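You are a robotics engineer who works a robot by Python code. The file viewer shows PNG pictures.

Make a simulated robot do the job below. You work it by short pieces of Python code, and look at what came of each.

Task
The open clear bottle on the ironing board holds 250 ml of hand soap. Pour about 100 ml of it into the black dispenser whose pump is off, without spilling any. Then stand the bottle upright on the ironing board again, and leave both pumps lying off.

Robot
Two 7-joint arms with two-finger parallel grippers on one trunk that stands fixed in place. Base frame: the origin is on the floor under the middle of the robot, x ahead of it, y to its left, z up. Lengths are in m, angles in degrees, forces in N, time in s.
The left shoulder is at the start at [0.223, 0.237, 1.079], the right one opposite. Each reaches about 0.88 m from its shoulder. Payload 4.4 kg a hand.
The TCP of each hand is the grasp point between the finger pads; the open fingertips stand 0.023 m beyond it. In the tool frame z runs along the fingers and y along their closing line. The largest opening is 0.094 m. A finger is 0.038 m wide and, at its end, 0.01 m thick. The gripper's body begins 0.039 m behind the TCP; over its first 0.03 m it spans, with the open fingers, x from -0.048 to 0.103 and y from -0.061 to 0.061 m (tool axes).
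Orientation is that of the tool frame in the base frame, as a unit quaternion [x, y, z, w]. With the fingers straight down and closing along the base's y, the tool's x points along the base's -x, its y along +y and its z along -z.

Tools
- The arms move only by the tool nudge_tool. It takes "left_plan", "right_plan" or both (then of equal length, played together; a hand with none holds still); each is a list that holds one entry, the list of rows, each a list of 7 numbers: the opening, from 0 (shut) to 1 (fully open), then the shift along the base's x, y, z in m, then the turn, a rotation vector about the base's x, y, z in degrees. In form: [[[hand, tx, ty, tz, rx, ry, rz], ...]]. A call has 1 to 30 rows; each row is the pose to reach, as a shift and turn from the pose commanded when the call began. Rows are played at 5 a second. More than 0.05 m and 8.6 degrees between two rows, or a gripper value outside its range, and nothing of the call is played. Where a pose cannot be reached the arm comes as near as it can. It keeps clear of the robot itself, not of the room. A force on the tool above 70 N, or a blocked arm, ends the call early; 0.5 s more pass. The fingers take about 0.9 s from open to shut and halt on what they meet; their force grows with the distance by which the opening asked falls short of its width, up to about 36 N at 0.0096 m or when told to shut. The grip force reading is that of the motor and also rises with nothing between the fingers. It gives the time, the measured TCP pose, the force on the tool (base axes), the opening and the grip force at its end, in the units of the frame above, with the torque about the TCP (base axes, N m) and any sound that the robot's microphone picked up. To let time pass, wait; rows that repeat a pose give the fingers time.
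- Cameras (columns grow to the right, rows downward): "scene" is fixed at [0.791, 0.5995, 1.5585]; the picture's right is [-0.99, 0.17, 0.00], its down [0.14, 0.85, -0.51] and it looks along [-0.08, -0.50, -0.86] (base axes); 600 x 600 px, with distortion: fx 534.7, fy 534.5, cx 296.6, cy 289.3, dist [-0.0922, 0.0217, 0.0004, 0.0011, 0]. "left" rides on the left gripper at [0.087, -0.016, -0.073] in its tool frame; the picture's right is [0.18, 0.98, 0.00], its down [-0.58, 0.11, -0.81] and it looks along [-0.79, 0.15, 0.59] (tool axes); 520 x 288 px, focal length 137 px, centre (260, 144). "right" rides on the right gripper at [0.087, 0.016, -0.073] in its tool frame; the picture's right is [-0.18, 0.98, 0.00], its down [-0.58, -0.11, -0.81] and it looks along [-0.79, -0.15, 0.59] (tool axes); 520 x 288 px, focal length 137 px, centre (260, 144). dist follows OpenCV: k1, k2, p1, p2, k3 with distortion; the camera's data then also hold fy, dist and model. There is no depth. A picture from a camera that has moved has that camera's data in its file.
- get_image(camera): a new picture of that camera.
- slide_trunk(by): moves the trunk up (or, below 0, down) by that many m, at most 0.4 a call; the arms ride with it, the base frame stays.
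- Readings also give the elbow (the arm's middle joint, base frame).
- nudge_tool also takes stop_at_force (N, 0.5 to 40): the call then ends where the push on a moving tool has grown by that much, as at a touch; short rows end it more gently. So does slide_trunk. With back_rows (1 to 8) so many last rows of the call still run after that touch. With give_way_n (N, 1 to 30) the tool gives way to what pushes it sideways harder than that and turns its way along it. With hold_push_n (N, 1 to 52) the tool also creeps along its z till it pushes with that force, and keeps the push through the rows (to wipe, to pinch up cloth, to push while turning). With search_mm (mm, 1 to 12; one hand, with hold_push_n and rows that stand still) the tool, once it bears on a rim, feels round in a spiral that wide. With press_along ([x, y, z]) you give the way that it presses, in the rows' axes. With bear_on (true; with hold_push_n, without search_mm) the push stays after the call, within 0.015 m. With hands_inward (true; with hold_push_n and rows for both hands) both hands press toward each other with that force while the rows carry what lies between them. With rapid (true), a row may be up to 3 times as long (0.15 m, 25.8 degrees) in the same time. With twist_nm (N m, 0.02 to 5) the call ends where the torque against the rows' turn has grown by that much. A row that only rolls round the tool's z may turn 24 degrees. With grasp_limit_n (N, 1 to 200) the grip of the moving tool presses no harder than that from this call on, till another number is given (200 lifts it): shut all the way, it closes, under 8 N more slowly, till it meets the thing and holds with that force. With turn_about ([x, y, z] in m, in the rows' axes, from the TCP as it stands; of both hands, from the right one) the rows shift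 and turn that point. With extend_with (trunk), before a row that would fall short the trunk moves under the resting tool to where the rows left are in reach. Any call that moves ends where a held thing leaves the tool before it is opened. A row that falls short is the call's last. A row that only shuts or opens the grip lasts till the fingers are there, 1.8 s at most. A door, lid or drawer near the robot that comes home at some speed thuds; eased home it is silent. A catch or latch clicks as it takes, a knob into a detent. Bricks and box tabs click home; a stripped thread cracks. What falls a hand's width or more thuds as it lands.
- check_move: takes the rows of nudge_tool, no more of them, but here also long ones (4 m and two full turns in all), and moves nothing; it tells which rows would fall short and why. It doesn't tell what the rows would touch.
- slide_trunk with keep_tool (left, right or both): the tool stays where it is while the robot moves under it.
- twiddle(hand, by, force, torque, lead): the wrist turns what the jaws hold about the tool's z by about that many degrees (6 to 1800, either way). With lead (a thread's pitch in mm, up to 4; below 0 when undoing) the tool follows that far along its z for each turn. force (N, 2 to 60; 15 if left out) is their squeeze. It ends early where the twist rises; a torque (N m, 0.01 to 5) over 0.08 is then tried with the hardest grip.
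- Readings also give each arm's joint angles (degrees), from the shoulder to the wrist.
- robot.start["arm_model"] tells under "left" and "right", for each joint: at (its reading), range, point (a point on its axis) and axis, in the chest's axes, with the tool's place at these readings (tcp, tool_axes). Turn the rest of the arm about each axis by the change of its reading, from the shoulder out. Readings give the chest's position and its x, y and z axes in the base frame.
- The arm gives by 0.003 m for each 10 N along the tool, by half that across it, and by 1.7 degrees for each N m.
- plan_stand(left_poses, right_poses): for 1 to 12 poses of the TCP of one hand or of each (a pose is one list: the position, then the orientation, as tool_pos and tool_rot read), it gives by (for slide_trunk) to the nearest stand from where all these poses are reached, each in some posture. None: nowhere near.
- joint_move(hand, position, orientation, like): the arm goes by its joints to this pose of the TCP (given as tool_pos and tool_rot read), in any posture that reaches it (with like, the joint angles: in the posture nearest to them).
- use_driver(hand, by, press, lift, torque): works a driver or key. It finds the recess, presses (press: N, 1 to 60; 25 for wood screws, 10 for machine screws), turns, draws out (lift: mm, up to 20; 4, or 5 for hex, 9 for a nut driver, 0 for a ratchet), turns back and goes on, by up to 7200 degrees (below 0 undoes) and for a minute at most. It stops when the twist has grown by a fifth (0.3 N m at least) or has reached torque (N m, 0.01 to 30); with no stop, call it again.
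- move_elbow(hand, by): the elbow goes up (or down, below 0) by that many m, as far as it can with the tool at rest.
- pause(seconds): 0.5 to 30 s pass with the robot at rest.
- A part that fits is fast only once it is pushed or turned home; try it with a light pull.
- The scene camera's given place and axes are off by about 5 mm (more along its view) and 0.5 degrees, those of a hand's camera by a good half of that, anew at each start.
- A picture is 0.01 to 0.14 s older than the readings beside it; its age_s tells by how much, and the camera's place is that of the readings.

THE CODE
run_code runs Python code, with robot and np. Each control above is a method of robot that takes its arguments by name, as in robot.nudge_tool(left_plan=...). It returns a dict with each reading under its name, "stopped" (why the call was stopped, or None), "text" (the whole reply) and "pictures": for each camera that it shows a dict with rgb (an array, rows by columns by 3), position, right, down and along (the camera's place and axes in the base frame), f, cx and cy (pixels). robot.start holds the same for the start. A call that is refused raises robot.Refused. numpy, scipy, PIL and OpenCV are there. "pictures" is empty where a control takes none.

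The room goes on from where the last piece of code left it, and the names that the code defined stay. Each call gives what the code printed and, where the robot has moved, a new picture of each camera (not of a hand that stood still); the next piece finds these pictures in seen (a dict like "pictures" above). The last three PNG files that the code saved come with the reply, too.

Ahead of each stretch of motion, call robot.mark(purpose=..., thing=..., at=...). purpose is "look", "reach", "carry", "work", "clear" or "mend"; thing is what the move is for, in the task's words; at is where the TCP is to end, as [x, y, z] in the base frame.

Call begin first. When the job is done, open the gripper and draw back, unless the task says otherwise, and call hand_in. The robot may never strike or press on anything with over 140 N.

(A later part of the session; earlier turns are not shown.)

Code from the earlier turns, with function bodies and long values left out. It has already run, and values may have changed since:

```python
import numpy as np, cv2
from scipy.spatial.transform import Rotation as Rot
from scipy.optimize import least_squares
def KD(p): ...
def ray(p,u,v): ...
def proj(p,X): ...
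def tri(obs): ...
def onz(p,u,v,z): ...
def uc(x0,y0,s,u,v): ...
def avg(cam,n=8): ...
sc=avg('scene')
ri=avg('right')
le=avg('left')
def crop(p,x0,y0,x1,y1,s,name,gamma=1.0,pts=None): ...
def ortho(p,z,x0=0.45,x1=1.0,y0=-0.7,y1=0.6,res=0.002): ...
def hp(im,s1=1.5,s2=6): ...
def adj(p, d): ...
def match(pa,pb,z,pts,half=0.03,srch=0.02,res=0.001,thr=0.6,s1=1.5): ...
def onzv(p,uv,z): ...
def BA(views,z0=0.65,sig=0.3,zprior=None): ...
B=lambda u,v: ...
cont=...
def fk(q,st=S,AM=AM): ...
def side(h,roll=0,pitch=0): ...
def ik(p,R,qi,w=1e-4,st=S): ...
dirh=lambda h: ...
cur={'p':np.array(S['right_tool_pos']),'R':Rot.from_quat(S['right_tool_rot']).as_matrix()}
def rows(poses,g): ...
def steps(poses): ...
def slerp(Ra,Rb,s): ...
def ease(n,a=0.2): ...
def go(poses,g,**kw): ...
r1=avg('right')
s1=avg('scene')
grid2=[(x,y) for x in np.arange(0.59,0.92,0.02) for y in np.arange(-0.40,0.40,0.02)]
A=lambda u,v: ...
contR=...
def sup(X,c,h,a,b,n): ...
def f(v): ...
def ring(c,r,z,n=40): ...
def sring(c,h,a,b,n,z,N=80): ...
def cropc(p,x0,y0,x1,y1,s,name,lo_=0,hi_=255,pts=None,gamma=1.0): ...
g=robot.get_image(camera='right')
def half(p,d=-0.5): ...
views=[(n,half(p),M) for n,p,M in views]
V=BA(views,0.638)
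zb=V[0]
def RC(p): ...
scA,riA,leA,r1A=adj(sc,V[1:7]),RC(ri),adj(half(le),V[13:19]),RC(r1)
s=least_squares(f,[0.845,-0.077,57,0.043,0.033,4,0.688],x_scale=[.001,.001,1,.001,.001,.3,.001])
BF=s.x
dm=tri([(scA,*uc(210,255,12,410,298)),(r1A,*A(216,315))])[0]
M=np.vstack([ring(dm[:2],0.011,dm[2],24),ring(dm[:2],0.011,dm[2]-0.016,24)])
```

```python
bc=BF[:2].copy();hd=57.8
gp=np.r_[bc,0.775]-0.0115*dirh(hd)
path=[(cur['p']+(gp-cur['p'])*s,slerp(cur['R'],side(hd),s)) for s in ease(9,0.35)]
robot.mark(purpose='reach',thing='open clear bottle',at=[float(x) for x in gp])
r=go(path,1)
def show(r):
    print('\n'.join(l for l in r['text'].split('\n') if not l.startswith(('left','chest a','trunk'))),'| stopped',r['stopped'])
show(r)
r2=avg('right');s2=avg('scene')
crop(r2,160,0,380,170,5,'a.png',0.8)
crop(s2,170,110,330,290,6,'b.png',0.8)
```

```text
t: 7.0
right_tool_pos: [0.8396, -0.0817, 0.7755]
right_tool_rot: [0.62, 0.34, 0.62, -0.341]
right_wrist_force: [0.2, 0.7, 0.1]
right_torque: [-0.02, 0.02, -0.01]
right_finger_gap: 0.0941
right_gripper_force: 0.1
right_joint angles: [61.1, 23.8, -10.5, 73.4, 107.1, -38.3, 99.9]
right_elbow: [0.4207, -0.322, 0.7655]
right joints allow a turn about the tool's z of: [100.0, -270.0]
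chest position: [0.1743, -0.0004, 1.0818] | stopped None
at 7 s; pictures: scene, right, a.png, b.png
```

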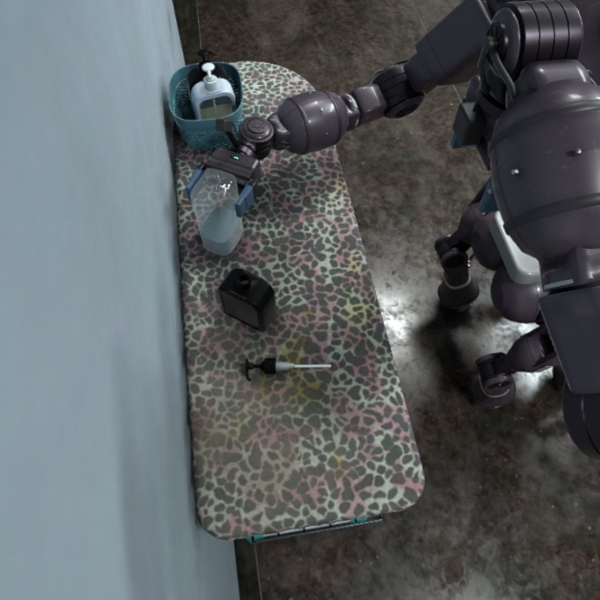

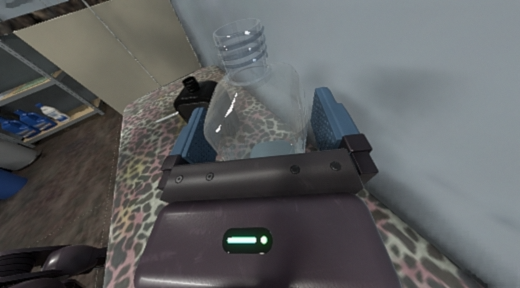

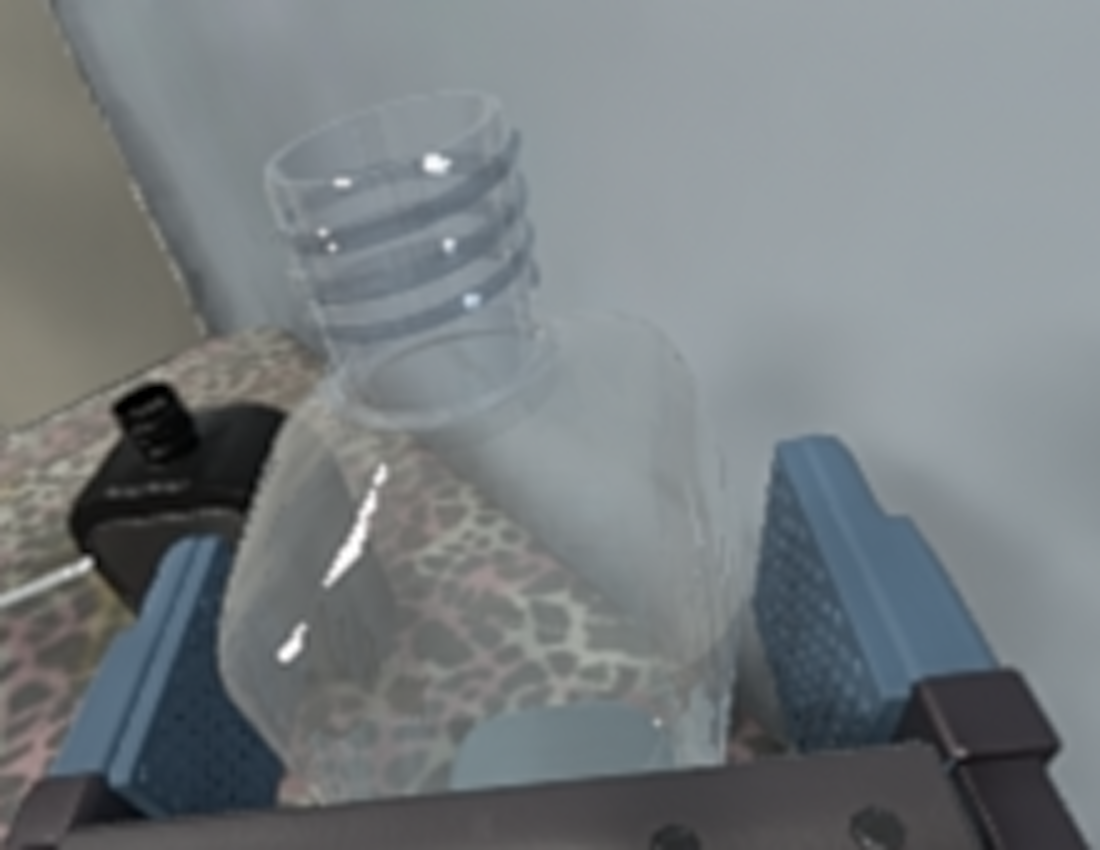

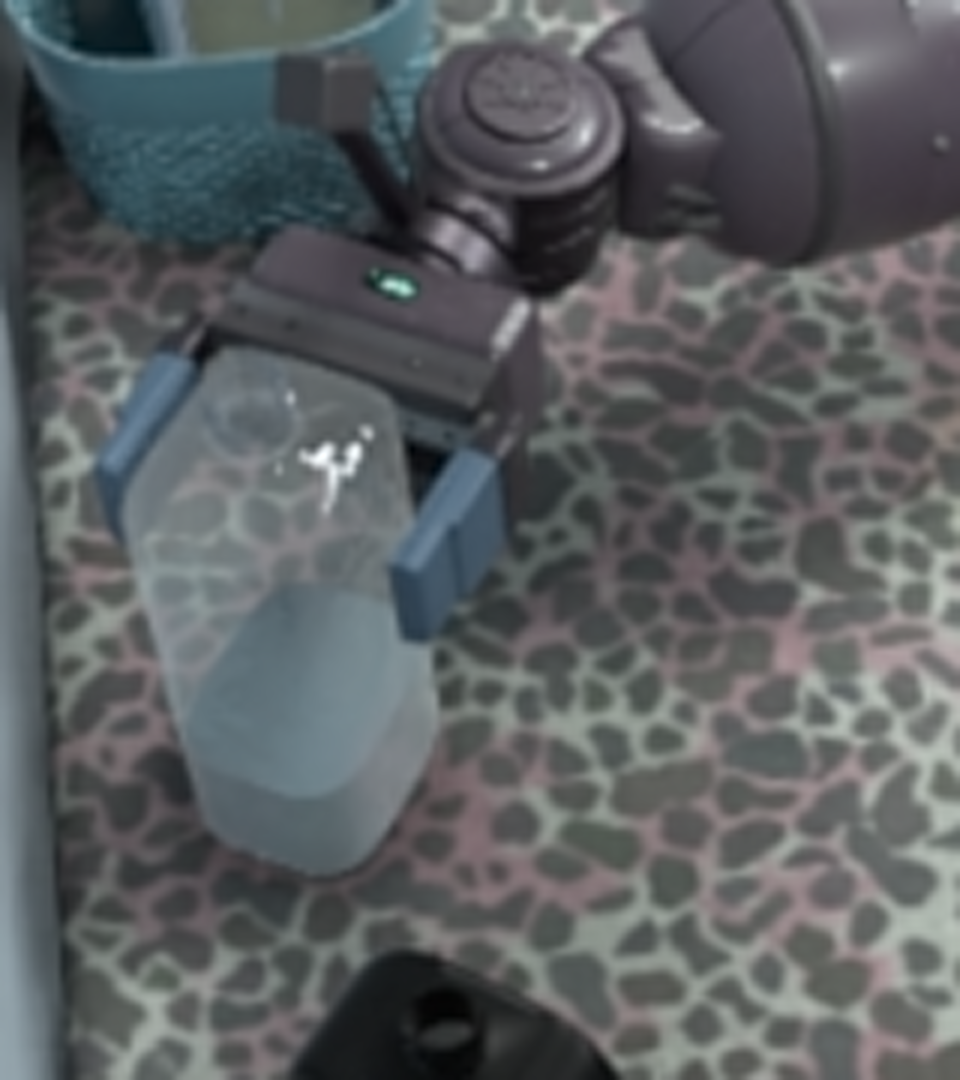

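```python
M2=match(scA,RC(r2),zb,grid2,half=0.02,srch=0.008,thr=0.75);print(len(M2))
views.append(('right',half(r2),M2))
V=BA(views,0.638);zb=V[0];print(V[19:].reshape(-1,6))
scA,riA,r1A,r2A=adj(sc,V[1:7]),RC(ri),RC(r1),RC(r2)
s=least_squares(f,BF,x_scale=[.001,.001,1,.001,.001,.3,.001]);print(s.x,np.std(s.fun));BF=s.x
print('mouth',tri([(scA,*B(308,190)),(r1A,*uc(235,50,16,385,165)),(r2A,*uc(160,0,5,385,140))]))
M=np.vstack([ring(BF[:2],0.0125,0.841),ring(BF[:2],0.0125,0.817)])
cropc(r2,200,10,285,95,12,'a.png',90,180)
cropc(r2,200,10,285,95,12,'b.png',90,180,proj(r2A,M))
dm=np.array([0.8123,0.111,0.762])
crop(r2,170,65,215,110,20,'c.png',0.5,proj(r2A,ring(dm[:2],0.011,dm[2],24)))
```

```text
124
z 0.6382150341245785 sd 0.0012417134118580904 med res 0.04087923758460633
scene [-0.0027  0.0069 -0.0059 -0.1361 -0.4049 -0.1768] [0.0014 0.0015 0.0014 0.0361 0.0444 0.0431]
right [ 0.0007  0.0032 -0.0016 -0.0548 -0.207   0.29  ] [0.0009 0.0005 0.0015 0.0406 0.0303 0.0462]
left [ 0.0014 -0.001  -0.0025  0.2966  0.165   0.2601] [0.0008 0.0009 0.0018 0.0893 0.0602 0.0552]
[[ 0.0001  0.      0.0001 -0.0035  0.0012 -0.0022]
 [ 0.     -0.     -0.      0.0076  0.0042  0.0067]
 [ 0.0002  0.0003 -0.     -0.0343  0.0588 -0.0173]
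 [-0.0003 -0.0002 -0.0001  0.0364 -0.0653  0.0269]]
[ 0.8467 -0.072  57.8727  0.0435  0.0329  3.7955  0.6902] 0.8164584391525944
mouth (array([ 0.847 , -0.0724,  0.8416]), [np.float64(0.00108563172145501), np.float64(0.0007266097442020846), np.float64(0.0005042085522888874)])
at 7 s; pictures: a.png, b.png, c.png
```

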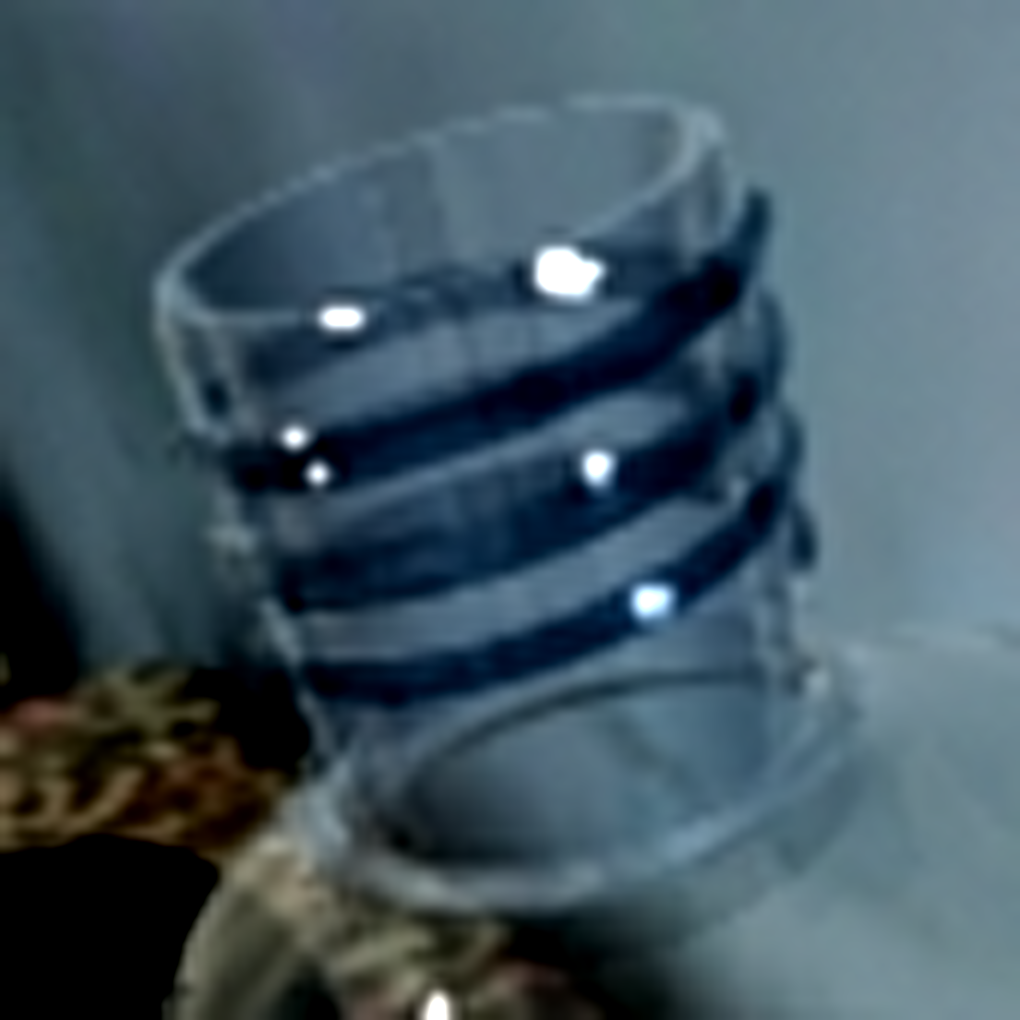

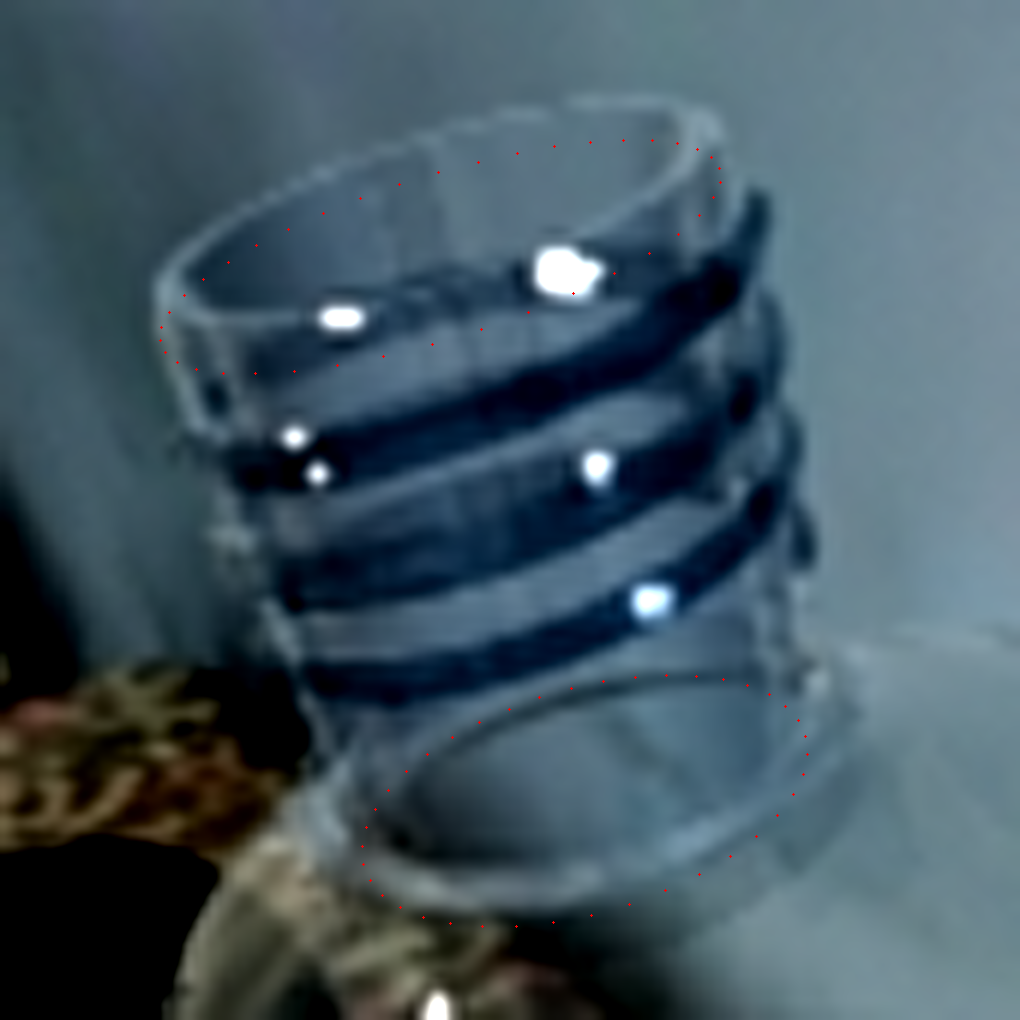

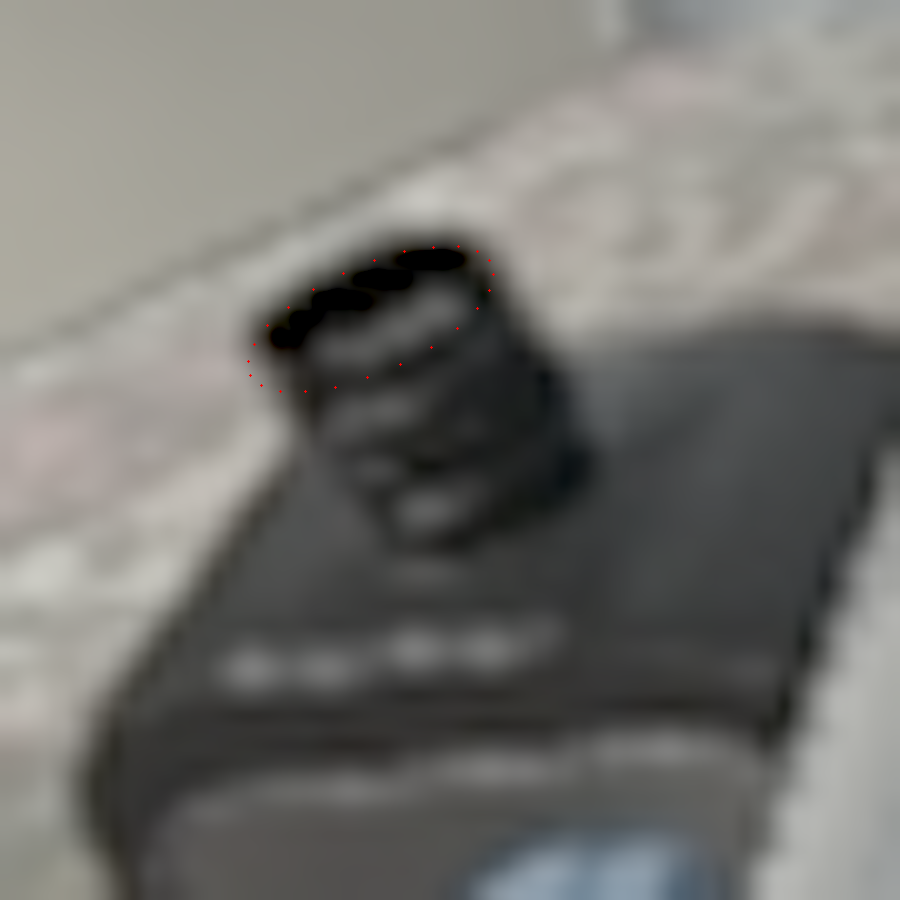

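```python
robot.mark(purpose='reach',thing='open clear bottle',at=[float(x) for x in gp])
r=go([(cur['p'],cur['R'])],0,grasp_limit_n=20);show(r)
r3=avg('right');s3=avg('scene');r3A=RC(r3)
cropc(r3,200,10,285,95,12,'a.png',90,180,proj(r3A,np.vstack([ring(BF[:2],0.0115,0.8428)])))
M=np.vstack([sring(BF[:2],BF[2],BF[3]+.0015,BF[4]+.0015,BF[5],z,160) for z in (0.78,0.79,0.80)])
cropc(r2,195,50,320,165,8,'b.png',60,180,proj(r2A,M))
```

```text
t: 8.5
right_tool_pos: [0.8396, -0.0818, 0.7751]
right_tool_rot: [0.619, 0.341, 0.619, -0.343]
right_wrist_force: [0.0, -0.2, 0.4]
right_mean force: [0.06, -0.24, -0.04]
right_torque: [0.05, 0.04, 0.0]
right_finger_gap: 0.0683
right_gripper_force: 18.2
right_joint angles: [61.2, 23.8, -10.3, 73.1, 107.4, -38.9, 99.5]
right_elbow: [0.4201, -0.3219, 0.7672]
right joints allow a turn about the tool's z of: [100.0, -270.0]
chest position: [0.1743, -0.0004, 1.0818] | stopped None
at 9 s; pictures: scene, right, a.png, b.png
```

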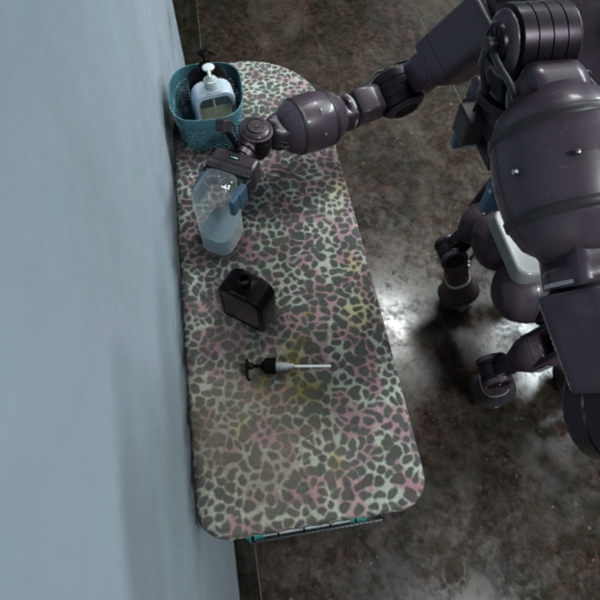

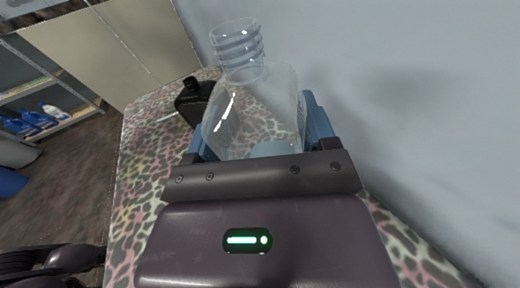

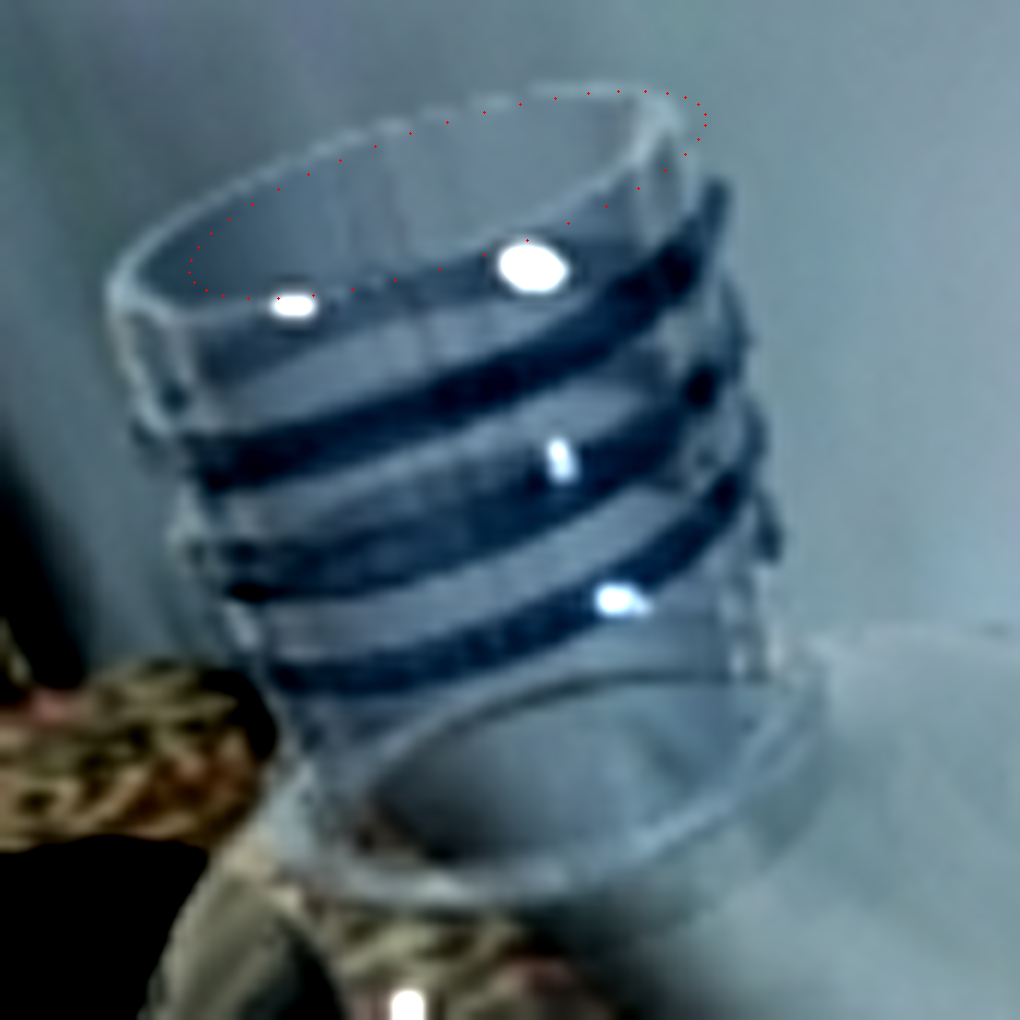

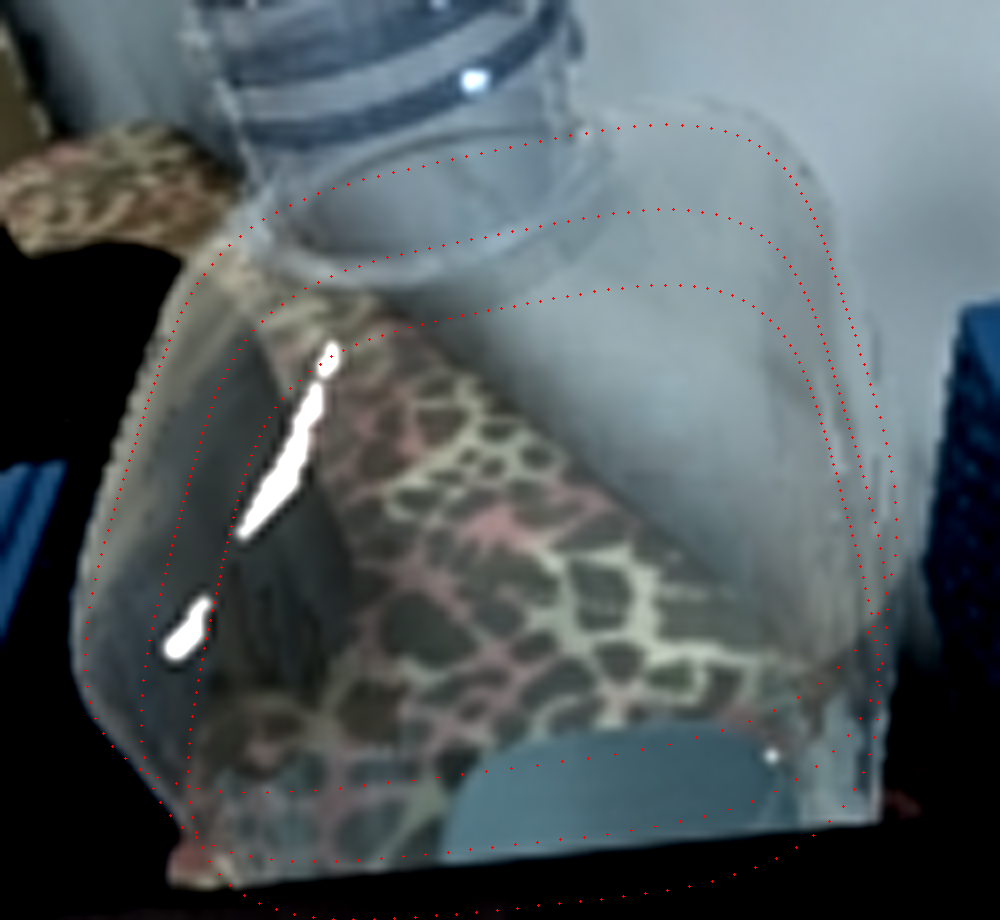

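```python
def pose(r): return np.array(r['right_tool_pos']),Rot.from_quat(r['right_tool_rot']).as_matrix()
print(r['right_tool_rot'],r['right_tool_pos'])
rimpts=[(122,285),(160,243),(250,185),(370,133),(500,100),(600,90),(655,108),(640,160),(590,198),(295,307),(170,318)]
def fitrim(p,pts,rad=0.0115):
    def f(v):
        X=onzv(p,pts,v[2]);return (np.hypot(*(X[:,:2]-v[:2]).T)-rad)*1000
    s=least_squares(f,[0.846,-0.072,0.8428],x_scale=1e-3);return s.x,s.fun
rp=[uc(200,10,12,*q) for q in rimpts]
X=onzv(r3A,rp,0.8428);s=least_squares(lambda v:np.hypot(*(X[:,:2]-v[:2]).T)-v[2],[0.846,-0.072,0.0115],x_scale=1e-3,gtol=1e-15);print(s.x,s.fun)
pg,Rg=pose(r)
print('mouth tool',Rg.T@(np.r_[s.x[:2],0.8428]-pg), 'before',Rg.T@(np.r_[BF[:2],0.8428]-pg))
# volume model in tool frame: x along the axis, y closing, z approach
mt=Rg.T@(np.r_[s.x[:2],0.8428]-pg)
def vox(zs0=0.798,zs1=0.818,pw=2.0,z0=0.641,d=0.001):
    zs=np.arange(z0+d/2,0.8428,d);g=np.arange(-0.045+d/2,0.045,d);U,W=np.meshgrid(g,g,indexing='ij')
    rr=np.hypot(U,W);t=np.arctan2(W,U);Rb=(np.abs(np.cos(t)/BF[4])**BF[5]+np.abs(np.sin(t)/BF[3])**BF[5])**(-1/BF[5])
    out=[]
    for z in zs:
        u=np.clip((z-zs0)/(zs1-zs0),0,1);k=(1-u**pw)**(1/pw)
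        m=rr<0.0107+(Rb-0.0107)*k
        c=m.sum(1);i=c>0
        out.append(np.stack([np.full(i.sum(),z-0.8428),g[i],c[i]*d**3*1e6],1))
    return np.vstack(out)
def held(Vx,t,head=0):
    t=np.radians(t);h=Vx[:,0]*np.cos(t)+Vx[:,1]*np.sin(t)
    lip=-0.0107*np.sin(t);sill=max(lip,lip-0.025*np.cos(t))
    w=lambda L:(Vx[:,2]*np.clip((L-h)/0.001+.5,0,1)).sum()
    return w(lip+head),w(sill+head)
for pw in (2,1.4):
    Vx=vox(pw=pw);print('cap',Vx[:,2].sum(),'at level',Vx[Vx[:,0]<BF[6]-0.8428,2].sum())
    for t in (70,80,85,88,90,92,94,96,98,100,102,105,110): print(t,np.round(held(Vx,t)),np.round(held(Vx,t,0.004)))
# dispenser footprint
for uv in [(178,690),(590,910),(650,915),(790,715)]: print(onz(scA,*uc(210,255,12,*uv),zb))
for uv in [(245,703),(487,692)]: print(onz(r1A,*A(*uv),zb))
```

```text
[0.619, 0.341, 0.619, -0.343] [0.8396, -0.0818, 0.7751]
[ 0.8451 -0.07    0.0124] [ 0.     -0.0007 -0.0005  0.0005  0.0004  0.0003 -0.0003 -0.0004 -0.0002
  0.0004  0.0005]
mouth tool [ 0.0677 -0.0018  0.013 ] before [0.0677 0.0006 0.0122]
cap 911.684 at level 257.544
70 [794. 794.] [825. 825.]
80 [594. 594.] [655. 655.]
85 [442. 442.] [503. 503.]
88 [351. 351.] [412. 412.]
90 [291. 291.] [352. 352.]
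92 [231. 245.] [292. 306.]
94 [173. 198.] [232. 259.]
96 [117. 154.] [174. 213.]
98 [ 77. 115.] [122. 169.]
100 [53. 90.] [ 87. 134.]
102 [37. 73.] [ 64. 110.]
105 [22. 56.] [41. 86.]
110 [ 8. 40.] [20. 63.]
cap 896.948 at level 257.544
70 [786. 786.] [816. 816.]
80 [588. 588.] [648. 648.]
85 [436. 436.] [496. 496.]
88 [346. 346.] [406. 406.]
90 [286. 286.] [346. 346.]
92 [226. 239.] [286. 299.]
94 [168. 193.] [226. 253.]
96 [113. 148.] [168. 207.]
98 [ 72. 110.] [116. 163.]
100 [48. 85.] [ 81. 128.]
102 [33. 68.] [ 59. 104.]
105 [18. 51.] [37. 80.]
110 [ 6. 35.] [16. 57.]
[0.8608 0.1023 0.6382]
[0.7993 0.1526 0.6382]
[0.79   0.155  0.6382]
[0.7629 0.1229 0.6382]
[0.7654 0.1267 0.6382]
[0.834  0.0687 0.6382]
at 9 s; pictures: none, as the robot has not moved
```

```python
dm=np.array([0.8125,0.112,0.7638]);HP=14
mt=np.array([0.0677,-0.0005,0.0125]);lipt=mt+[0,-0.011,0]
def pourpose(t,up,back=0.004,lat=0,h=None):
    h=HP if h is None else h
    R=side(h,t);L=dm+[0,0,up]-back*dirh(h+90)+lat*dirh(h);return L-R@lipt,R
# point clouds in the tool frame
pts=[]
for z in np.r_[np.arange(0.6385,0.798,0.01),np.arange(0.798,0.8429,0.002)]:
    t=np.linspace(0,2*np.pi,72,endpoint=False);Rb=(np.abs(np.cos(t)/0.035)**3.8+np.abs(np.sin(t)/0.0455)**3.8)**(-1/3.8)
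    u=np.clip((z-0.799)/0.021,0,1);rr=0.0137+(Rb-0.0137)*np.sqrt(1-u*u)
    pts.append(mt+np.stack([np.full(72,z-0.8428),rr*np.cos(t),rr*np.sin(t)],1))
BOT=np.vstack(pts)
def box(a,b,n=7): return np.stack(np.meshgrid(*[np.linspace(a[i],b[i],n) for i in range(3)]),-1).reshape(-1,3)
HAND=np.vstack([box([-.019,-.05,-.04],[.019,-.034,.023]),box([-.019,.034,-.04],[.019,.05,.023]),box([-.048,-.061,-.1],[.035,.061,-.039]),box([.07,-.005,-.1],[.105,.035,-.055])])
def sdD(X):
    d=X-dm;u=np.abs(d@dirh(-40));v=np.abs(d@dirh(50));w=X[:,2]
    q=np.stack([u-0.028,w-0.727],1);a=np.linalg.norm(np.maximum(q,0),axis=1)+np.minimum(q.max(1),0)-0.02
    q=np.stack([a,v-0.027],1);body=np.linalg.norm(np.maximum(q,0),axis=1)+np.minimum(q.max(1),0)
    q=np.stack([np.hypot(u,v)-0.012,w-dm[2]],1);neck=np.linalg.norm(np.maximum(q,0),axis=1)+np.minimum(q.max(1),0)
    return np.minimum(body,neck)
def clear(p,R):
    b=BOT@R.T+p;h=HAND@R.T+p
    return np.round(1000*np.array([sdD(b).min(),sdD(h).min(),b[:,2].min()-zb,0.95-max(b[:,0].max(),h[:,0].max())]),1)
for t,up in [(82,.024),(86,.017),(90,.012),(92,.010),(94,.009),(96,.008),(100,.008)]: print(t,up,pourpose(t,up)[0],clear(*pourpose(t,up)))
sm=lambda x:(lambda y:y*y*(3-2*y))(np.clip(x,0,1))
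def bez(P,s):
    P=[np.array(p,float) for p in P]
    while len(P)>1:P=[a+(b-a)*s for a,b in zip(P,P[1:])]
    return P[0]
pe,Re=pourpose(82,0.024)
def carry(u,pe=pe,te=82):
    p=bez([gp,gp+[0,0,0.06],[0.815,-0.02,0.815],pe],sm(u)*0.7+0.3*u)
    return p,side(hd+(HP-hd)*sm((u-0.1)/0.55),te*sm((u-0.2)/0.8))
path=[carry(u) for u in np.linspace(0,1,29)[1:]]
q=np.array(r['right_joint angles'])
for p,R in path:
    q,e=ik(p,R,q,st=r);print(p,clear(p,R),q.round(0))
print(steps(path))
print(robot.check_move(right_plan=rows(path+[pourpose(90,.012),pourpose(102,.008)],0))['text'])
```

```text
82 0.024 [0.8179 0.0385 0.7898] [11.5  0.5 97.4 42.8]
86 0.017 [0.8179 0.0388 0.7875] [  7.7   2.1 104.4  42.8]
90 0.012 [0.8177 0.0394 0.7873] [  5.9   3.2 113.6  43. ]
92 0.01 [0.8176 0.0398 0.7877] [  5.5   4.1 113.1  43.1]
94 0.009 [0.8175 0.0403 0.789 ] [  6.    5.3 113.7  43.2]
96 0.008 [0.8173 0.0409 0.7903] [  5.4   6.3 114.2  43.3]
100 0.008 [0.817  0.0423 0.7949] [  5.5   8.9 117.2  43.9]
[ 0.8406 -0.0817  0.7774] [ 84.  101.9   2.5  54.8] [ 61.  24. -11.  73. 107. -39. 100.]
[ 0.8406 -0.0816  0.7805] [ 83.9 102.5   5.6  54.9] [ 61.  24. -11.  74. 107. -38. 101.]
[ 0.8404 -0.0812  0.7841] [ 83.5 103.1   9.3  55. ] [ 61.  24. -11.  74. 107. -38. 101.]
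[ 0.8402 -0.0805  0.7881] [ 83.  103.2  13.3  55.4] [ 61.  25. -11.  75. 106. -37. 103.]
[ 0.8397 -0.0795  0.7923] [ 82.3 102.6  17.5  56. ] [ 61.  25. -12.  77. 104. -34. 105.]
[ 0.8392 -0.078   0.7965] [ 81.6 101.4  21.6  57.1] [ 60.  25. -13.  79. 101. -30. 108.]
[ 0.8384 -0.0759  0.8005] [81.5 99.4 25.1 55.6] [ 60.  26. -15.  81.  97. -26. 113.]
[ 0.8374 -0.0731  0.8042] [81.9 96.8 27.9 52.4] [ 60.  27. -16.  84.  90. -21. 119.]
[ 0.8362 -0.0698  0.8074] [83.2 93.6 29.9 48.9] [ 58.  24. -15.  86.  76. -19. 128.]
[ 0.8348 -0.0658  0.81  ] [84.9 89.9 31.5 45.5] [ 57.  18. -10.  88.  61. -21. 133.]
[ 0.8333 -0.0611  0.8121] [86.8 86.  32.9 42.5] [ 56.  13.  -6.  89.  49. -22. 134.]
[ 0.8317 -0.0558  0.8135] [88.  82.  34.2 40.6] [ 55.   7.  -3.  90.  38. -23. 133.]
[ 0.8299 -0.0499  0.8142] [88.1 78.  35.7 40. ] [ 55.   2.   0.  91.  29. -23. 132.]
[ 0.8282 -0.0436  0.8143] [86.8 73.9 37.8 40.4] [ 55.  -2.   2.  91.  21. -22. 130.]
[ 0.8265 -0.0368  0.8139] [83.8 69.9 40.4 41.8] [ 54.  -6.   4.  91.  14. -21. 127.]
[ 0.8248 -0.0297  0.8129] [79.2 64.8 43.8 43.6] [ 55.  -9.   5.  91.   8. -20. 124.]
[ 0.8233 -0.0225  0.8114] [73.1 58.6 48.  45. ] [ 55. -11.   5.  90.   2. -19. 122.]
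[ 0.8219 -0.0151  0.8096] [65.9 51.3 53.  45.5] [ 55. -12.   5.  90.  -2. -18. 119.]
[ 0.8207 -0.0078  0.8074] [58.2 43.5 58.5 45. ] [ 55. -12.   4.  89.  -5. -17. 117.]
[ 0.8197 -0.0007  0.8051] [50.2 35.9 64.6 44.6] [ 55. -12.   3.  88.  -8. -17. 115.]
[0.8189 0.0062 0.8027] [42.6 28.9 70.8 44.3] [ 55. -12.   3.  88. -11. -16. 113.]
[0.8183 0.0127 0.8003] [35.6 22.6 77.  44. ] [ 55. -12.   2.  87. -13. -16. 111.]
[0.818  0.0187 0.798 ] [29.4 17.2 82.9 43.7] [ 55. -13.   2.  86. -16. -15. 109.]
[0.8178 0.0241 0.7958] [24.  12.5 88.1 43.5] [ 55. -13.   1.  85. -18. -15. 108.]
[0.8177 0.0289 0.7938] [19.4  8.3 92.5 43.3] [ 55. -13.   1.  85. -20. -14. 106.]
[0.8177 0.0329 0.7921] [15.9  4.8 95.6 43.1] [ 55. -14.   1.  84. -22. -14. 105.]
[0.8178 0.0362 0.7908] [13.2  2.2 97.3 43. ] [ 56. -14.   1.  83. -23. -13. 105.]
[0.8179 0.0385 0.7898] [11.5  0.5 97.4 42.8] [ 56. -14.   2.  83. -23. -13. 105.]
(np.float64(0.007700426096562839), np.float64(6.176580860456094))
every row is in reach
at 9 s; pictures: scene
```

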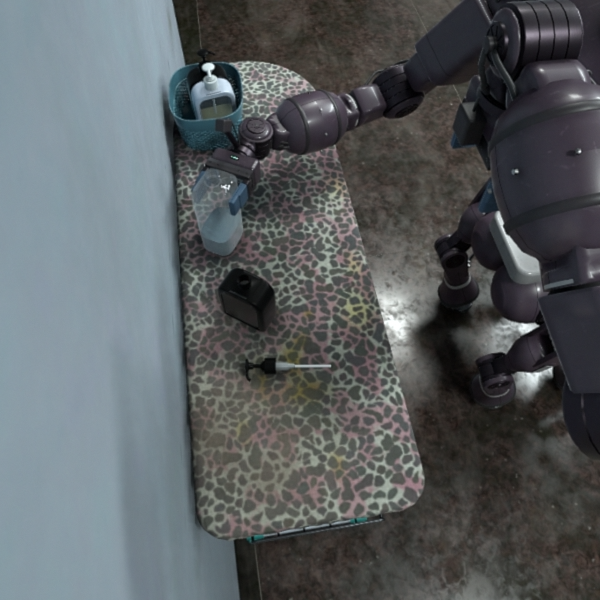

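```python
def onplane(p,u,v,P,n):
    o,d=ray(p,u,v);return o+d*((P-o)@n)/(d@n)
def dl(X): d=X-dm;return np.array([d@dirh(-40),d@dirh(50),X[2]])
print('scene: far top edge on face v=-0.024')
for uv in [(275,180),(310,162),(370,168),(450,195),(580,260),(690,335),(745,395),(770,450)]: print(dl(onplane(scA,*uc(210,255,12,*uv),dm-0.024*dirh(50),dirh(50))))
print('r1: far edge on face v=+0.024')
for uv in [(360,195),(470,178),(560,198),(630,255),(670,340),(672,420)]: print(dl(onplane(r1A,*uc(198,70,16,*uv),dm+0.024*dirh(50),dirh(50))))
def prof(a=0.047,top=0.746,rx=0.03,rz=0.027):
    t=np.linspace(0,np.pi/2,10);P=np.stack([a-rx+rx*np.sin(t),top-rz+rz*np.cos(t)],1)
    P=np.vstack([[[0,top],[0.008,top]],P,[[a,z] for z in np.linspace(top-rz,zb,10)]]);P=np.vstack([P,P*[-1,1]])
    return np.vstack([np.r_[dm[:2],0]+np.outer(P[:,0],dirh(-40))+v*dirh(50)+np.outer(P[:,1],[0,0,1]) for v in(-0.0235,0.0235)])
crop(r1,198,70,248,128,16,'a.png',0.5,proj(r1A,prof()))
crop(s1,210,255,290,335,12,'b.png',0.5,proj(scA,prof()))
# finger geometry and lateral symmetry in the tool frame
def tocam(p,P,R):
    q=dict(p);q['position']=R.T@(p['position']-P)
    for k in('right','down','along'):q[k]=R.T@p[k]
    return q
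TC=tocam(r3A,pg,Rg);print(TC['position'],tocam(r3,pg,Rg)['position'])
crop(r3,150,80,380,210,5,'c.png',0.7,proj(TC,np.vstack([box([.019,sg*.034,-.039],[.019,sg*.044,.023],5) for sg in(-1,1)])))
for uv in [(179,179),(210,176.3),(294.5,170),(335.5,166.5)]: print(onplane(TC,*uv,np.array([0.028,0,0]),np.array([1,0,0])))
```

```text
scene: far top edge on face v=-0.024
[ 0.0449 -0.024   0.7272]
[ 0.0369 -0.024   0.7387]
[ 0.025  -0.024   0.7465]
[ 0.0101 -0.024   0.7509]
[-0.0132 -0.024   0.7515]
[-0.0322 -0.024   0.746 ]
[-0.0413 -0.024   0.7364]
[-0.0451 -0.024   0.7234]
r1: far edge on face v=+0.024
[0.0016 0.024  0.7447]
[0.0216 0.024  0.7453]
[0.0355 0.024  0.7401]
[0.0438 0.024  0.729 ]
[0.0456 0.024  0.7129]
[0.0408 0.024  0.6973]
[ 0.0859  0.0164 -0.0786] [ 0.0866  0.0158 -0.0751]
[ 0.028  -0.0368 -0.0522]
[ 0.028  -0.0197 -0.052 ]
[ 0.028   0.0209 -0.0523]
[ 0.028   0.038  -0.0521]
at 9 s; pictures: a.png, b.png, c.png
```

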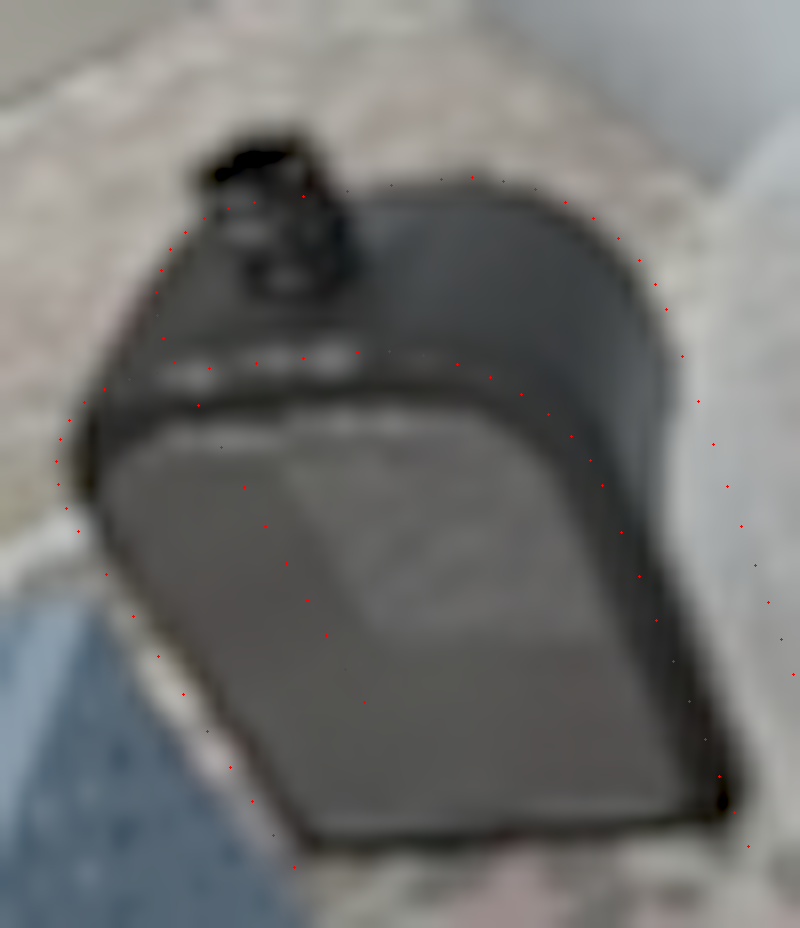

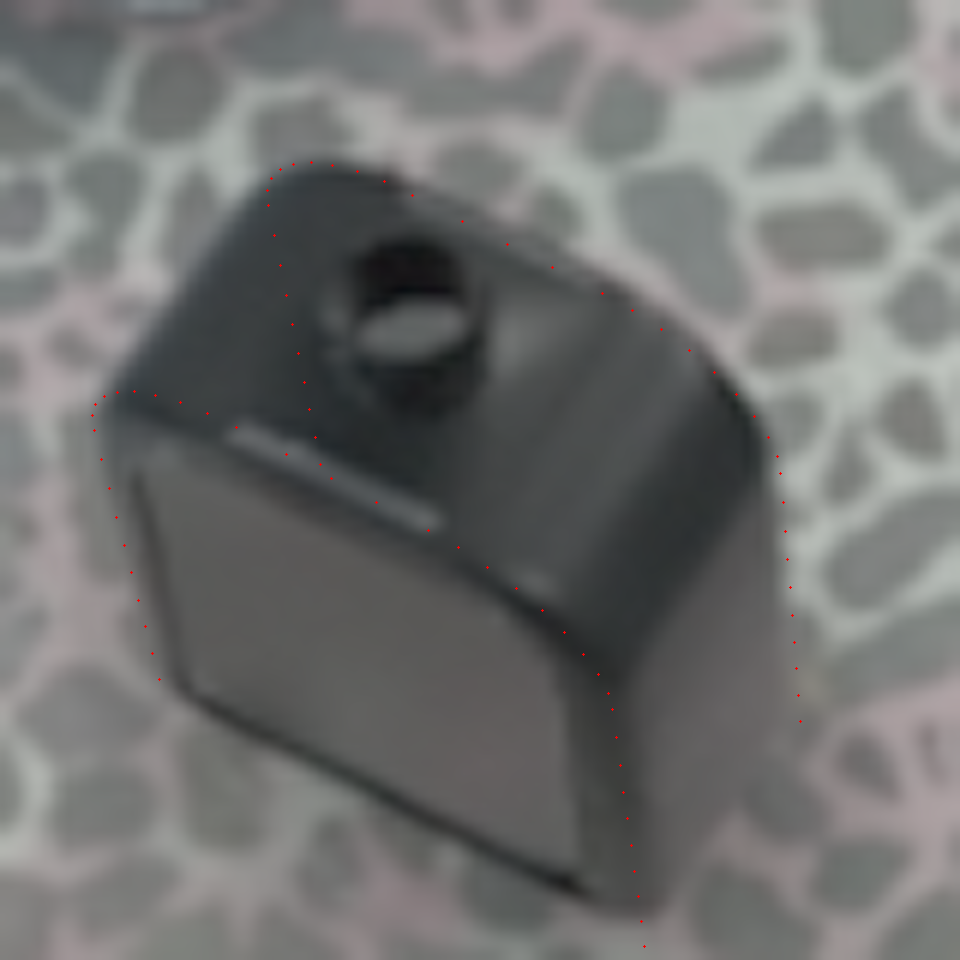

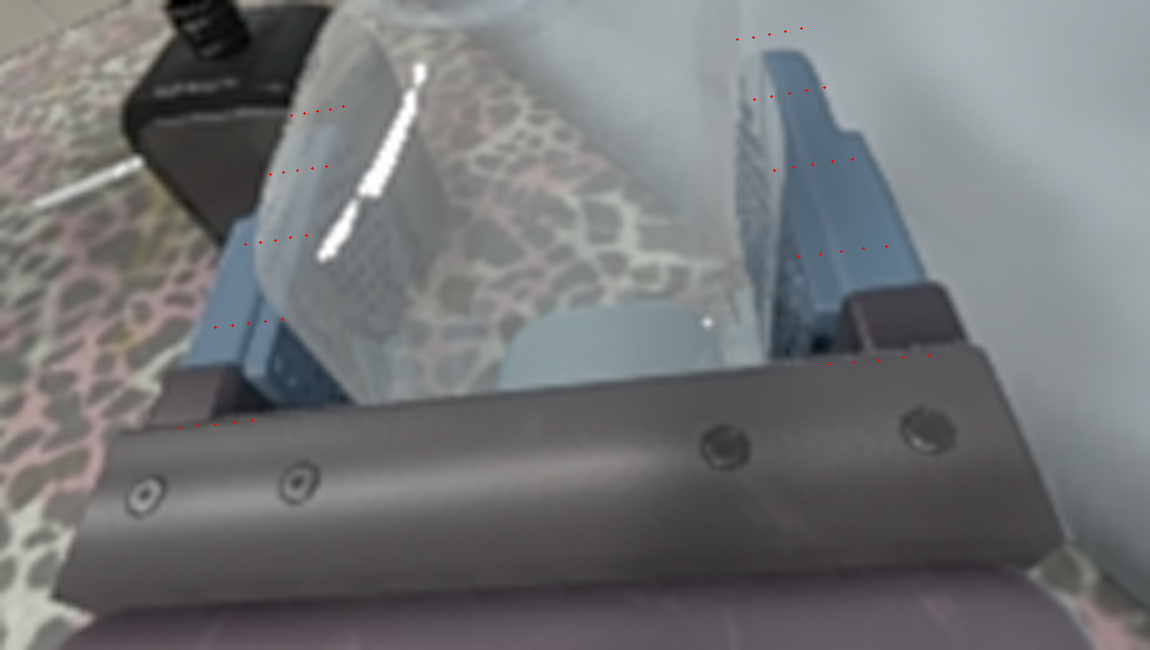

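```python
HAND=np.vstack([box([-.019,-.0445,0],[.019,-.034,.023]),box([-.019,-.048,-.04],[.019,-.034,0]),box([-.019,.034,-.04],[.019,.05,.023]),box([-.048,-.061,-.1],[.035,.061,-.039]),box([.07,-.005,-.1],[.105,.035,-.055])])
def sdD(X):
    d=X-dm;u=np.abs(d@dirh(-40));v=np.abs(d@dirh(50));w=X[:,2]
    q=np.stack([u-0.018,w-0.7185],1);a=np.linalg.norm(np.maximum(q,0),axis=1)+np.minimum(q.max(1),0)-0.028
    q=np.stack([a,v-0.026],1);body=np.linalg.norm(np.maximum(q,0),axis=1)+np.minimum(q.max(1),0)
    q=np.stack([np.hypot(u,v)-0.012,w-dm[2]],1);neck=np.linalg.norm(np.maximum(q,0),axis=1)+np.minimum(q.max(1),0)
    return np.minimum(body,neck)
HP=15
for t,up in [(82,.026),(86,.018),(90,.012),(92,.010),(94,.009),(96,.008),(100,.008)]: print(t,up,clear(*pourpose(t,up)))
pe,Re=pourpose(82,0.026)
path=[carry(u,pe) for u in np.linspace(0,1,31)[1:]]
cl=np.array([clear(*p) for p in path]);print(cl.min(0))
assert cl[:,:2].min()>6
robot.mark(purpose='carry',thing='open clear bottle',at=[float(x) for x in pe])
r=go(path,0);show(r);print(pe,Rot.from_matrix(Re).as_quat())
r4=avg('right');s4=avg('scene');r4A=RC(r4);p4,R4=pose(r)
def rimw(p,R,rad=0.0118,n=24):
    t=np.linspace(0,2*np.pi,n,endpoint=False);return (mt+np.stack([0*t,rad*np.cos(t),rad*np.sin(t)],1))@R.T+p
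M=np.vstack([rimw(p4,R4),ring(dm[:2],0.011,dm[2],24)])
crop(r4,100,0,340,170,5,'a.png',0.7,proj(r4A,M))
crop(s4,205,235,285,315,12,'b.png',0.7,proj(scA,M))
```

```text
82 0.026 [16.  10.1 99.4 39.5]
86 0.018 [ 11.5   8.1 105.4  39.5]
90 0.012 [  8.9   8.3 113.6  39.6]
92 0.01 [  7.3   9.  113.1  39.7]
94 0.009 [  6.4  10.3 113.7  39.9]
96 0.008 [  5.4  11.6 114.2  40.1]
100 0.008 [  5.5  15.2 117.2  40.6]
[16.  10.1  2.4 39.4]
t: 15.0
right_tool_pos: [0.8195, 0.0377, 0.793]
right_tool_rot: [0.468, 0.53, 0.59, 0.389]
right_wrist_force: [0.9, 0.4, -3.5]
right_torque: [0.17, 0.08, -0.04]
right_finger_gap: 0.0683
right_gripper_force: 17.7
right_joint angles: [56.0, -11.2, -1.7, 83.6, -25.0, -14.8, 110.5]
right_elbow: [0.3392, -0.1179, 0.7367]
right joints allow a turn about the tool's z of: [0.0, -360.0]
chest position: [0.1737, -0.0011, 1.0799] | stopped None
[0.8192 0.0386 0.7918] [0.4685 0.5296 0.5896 0.3903]
at 15 s; pictures: scene, right, a.png, b.png
```

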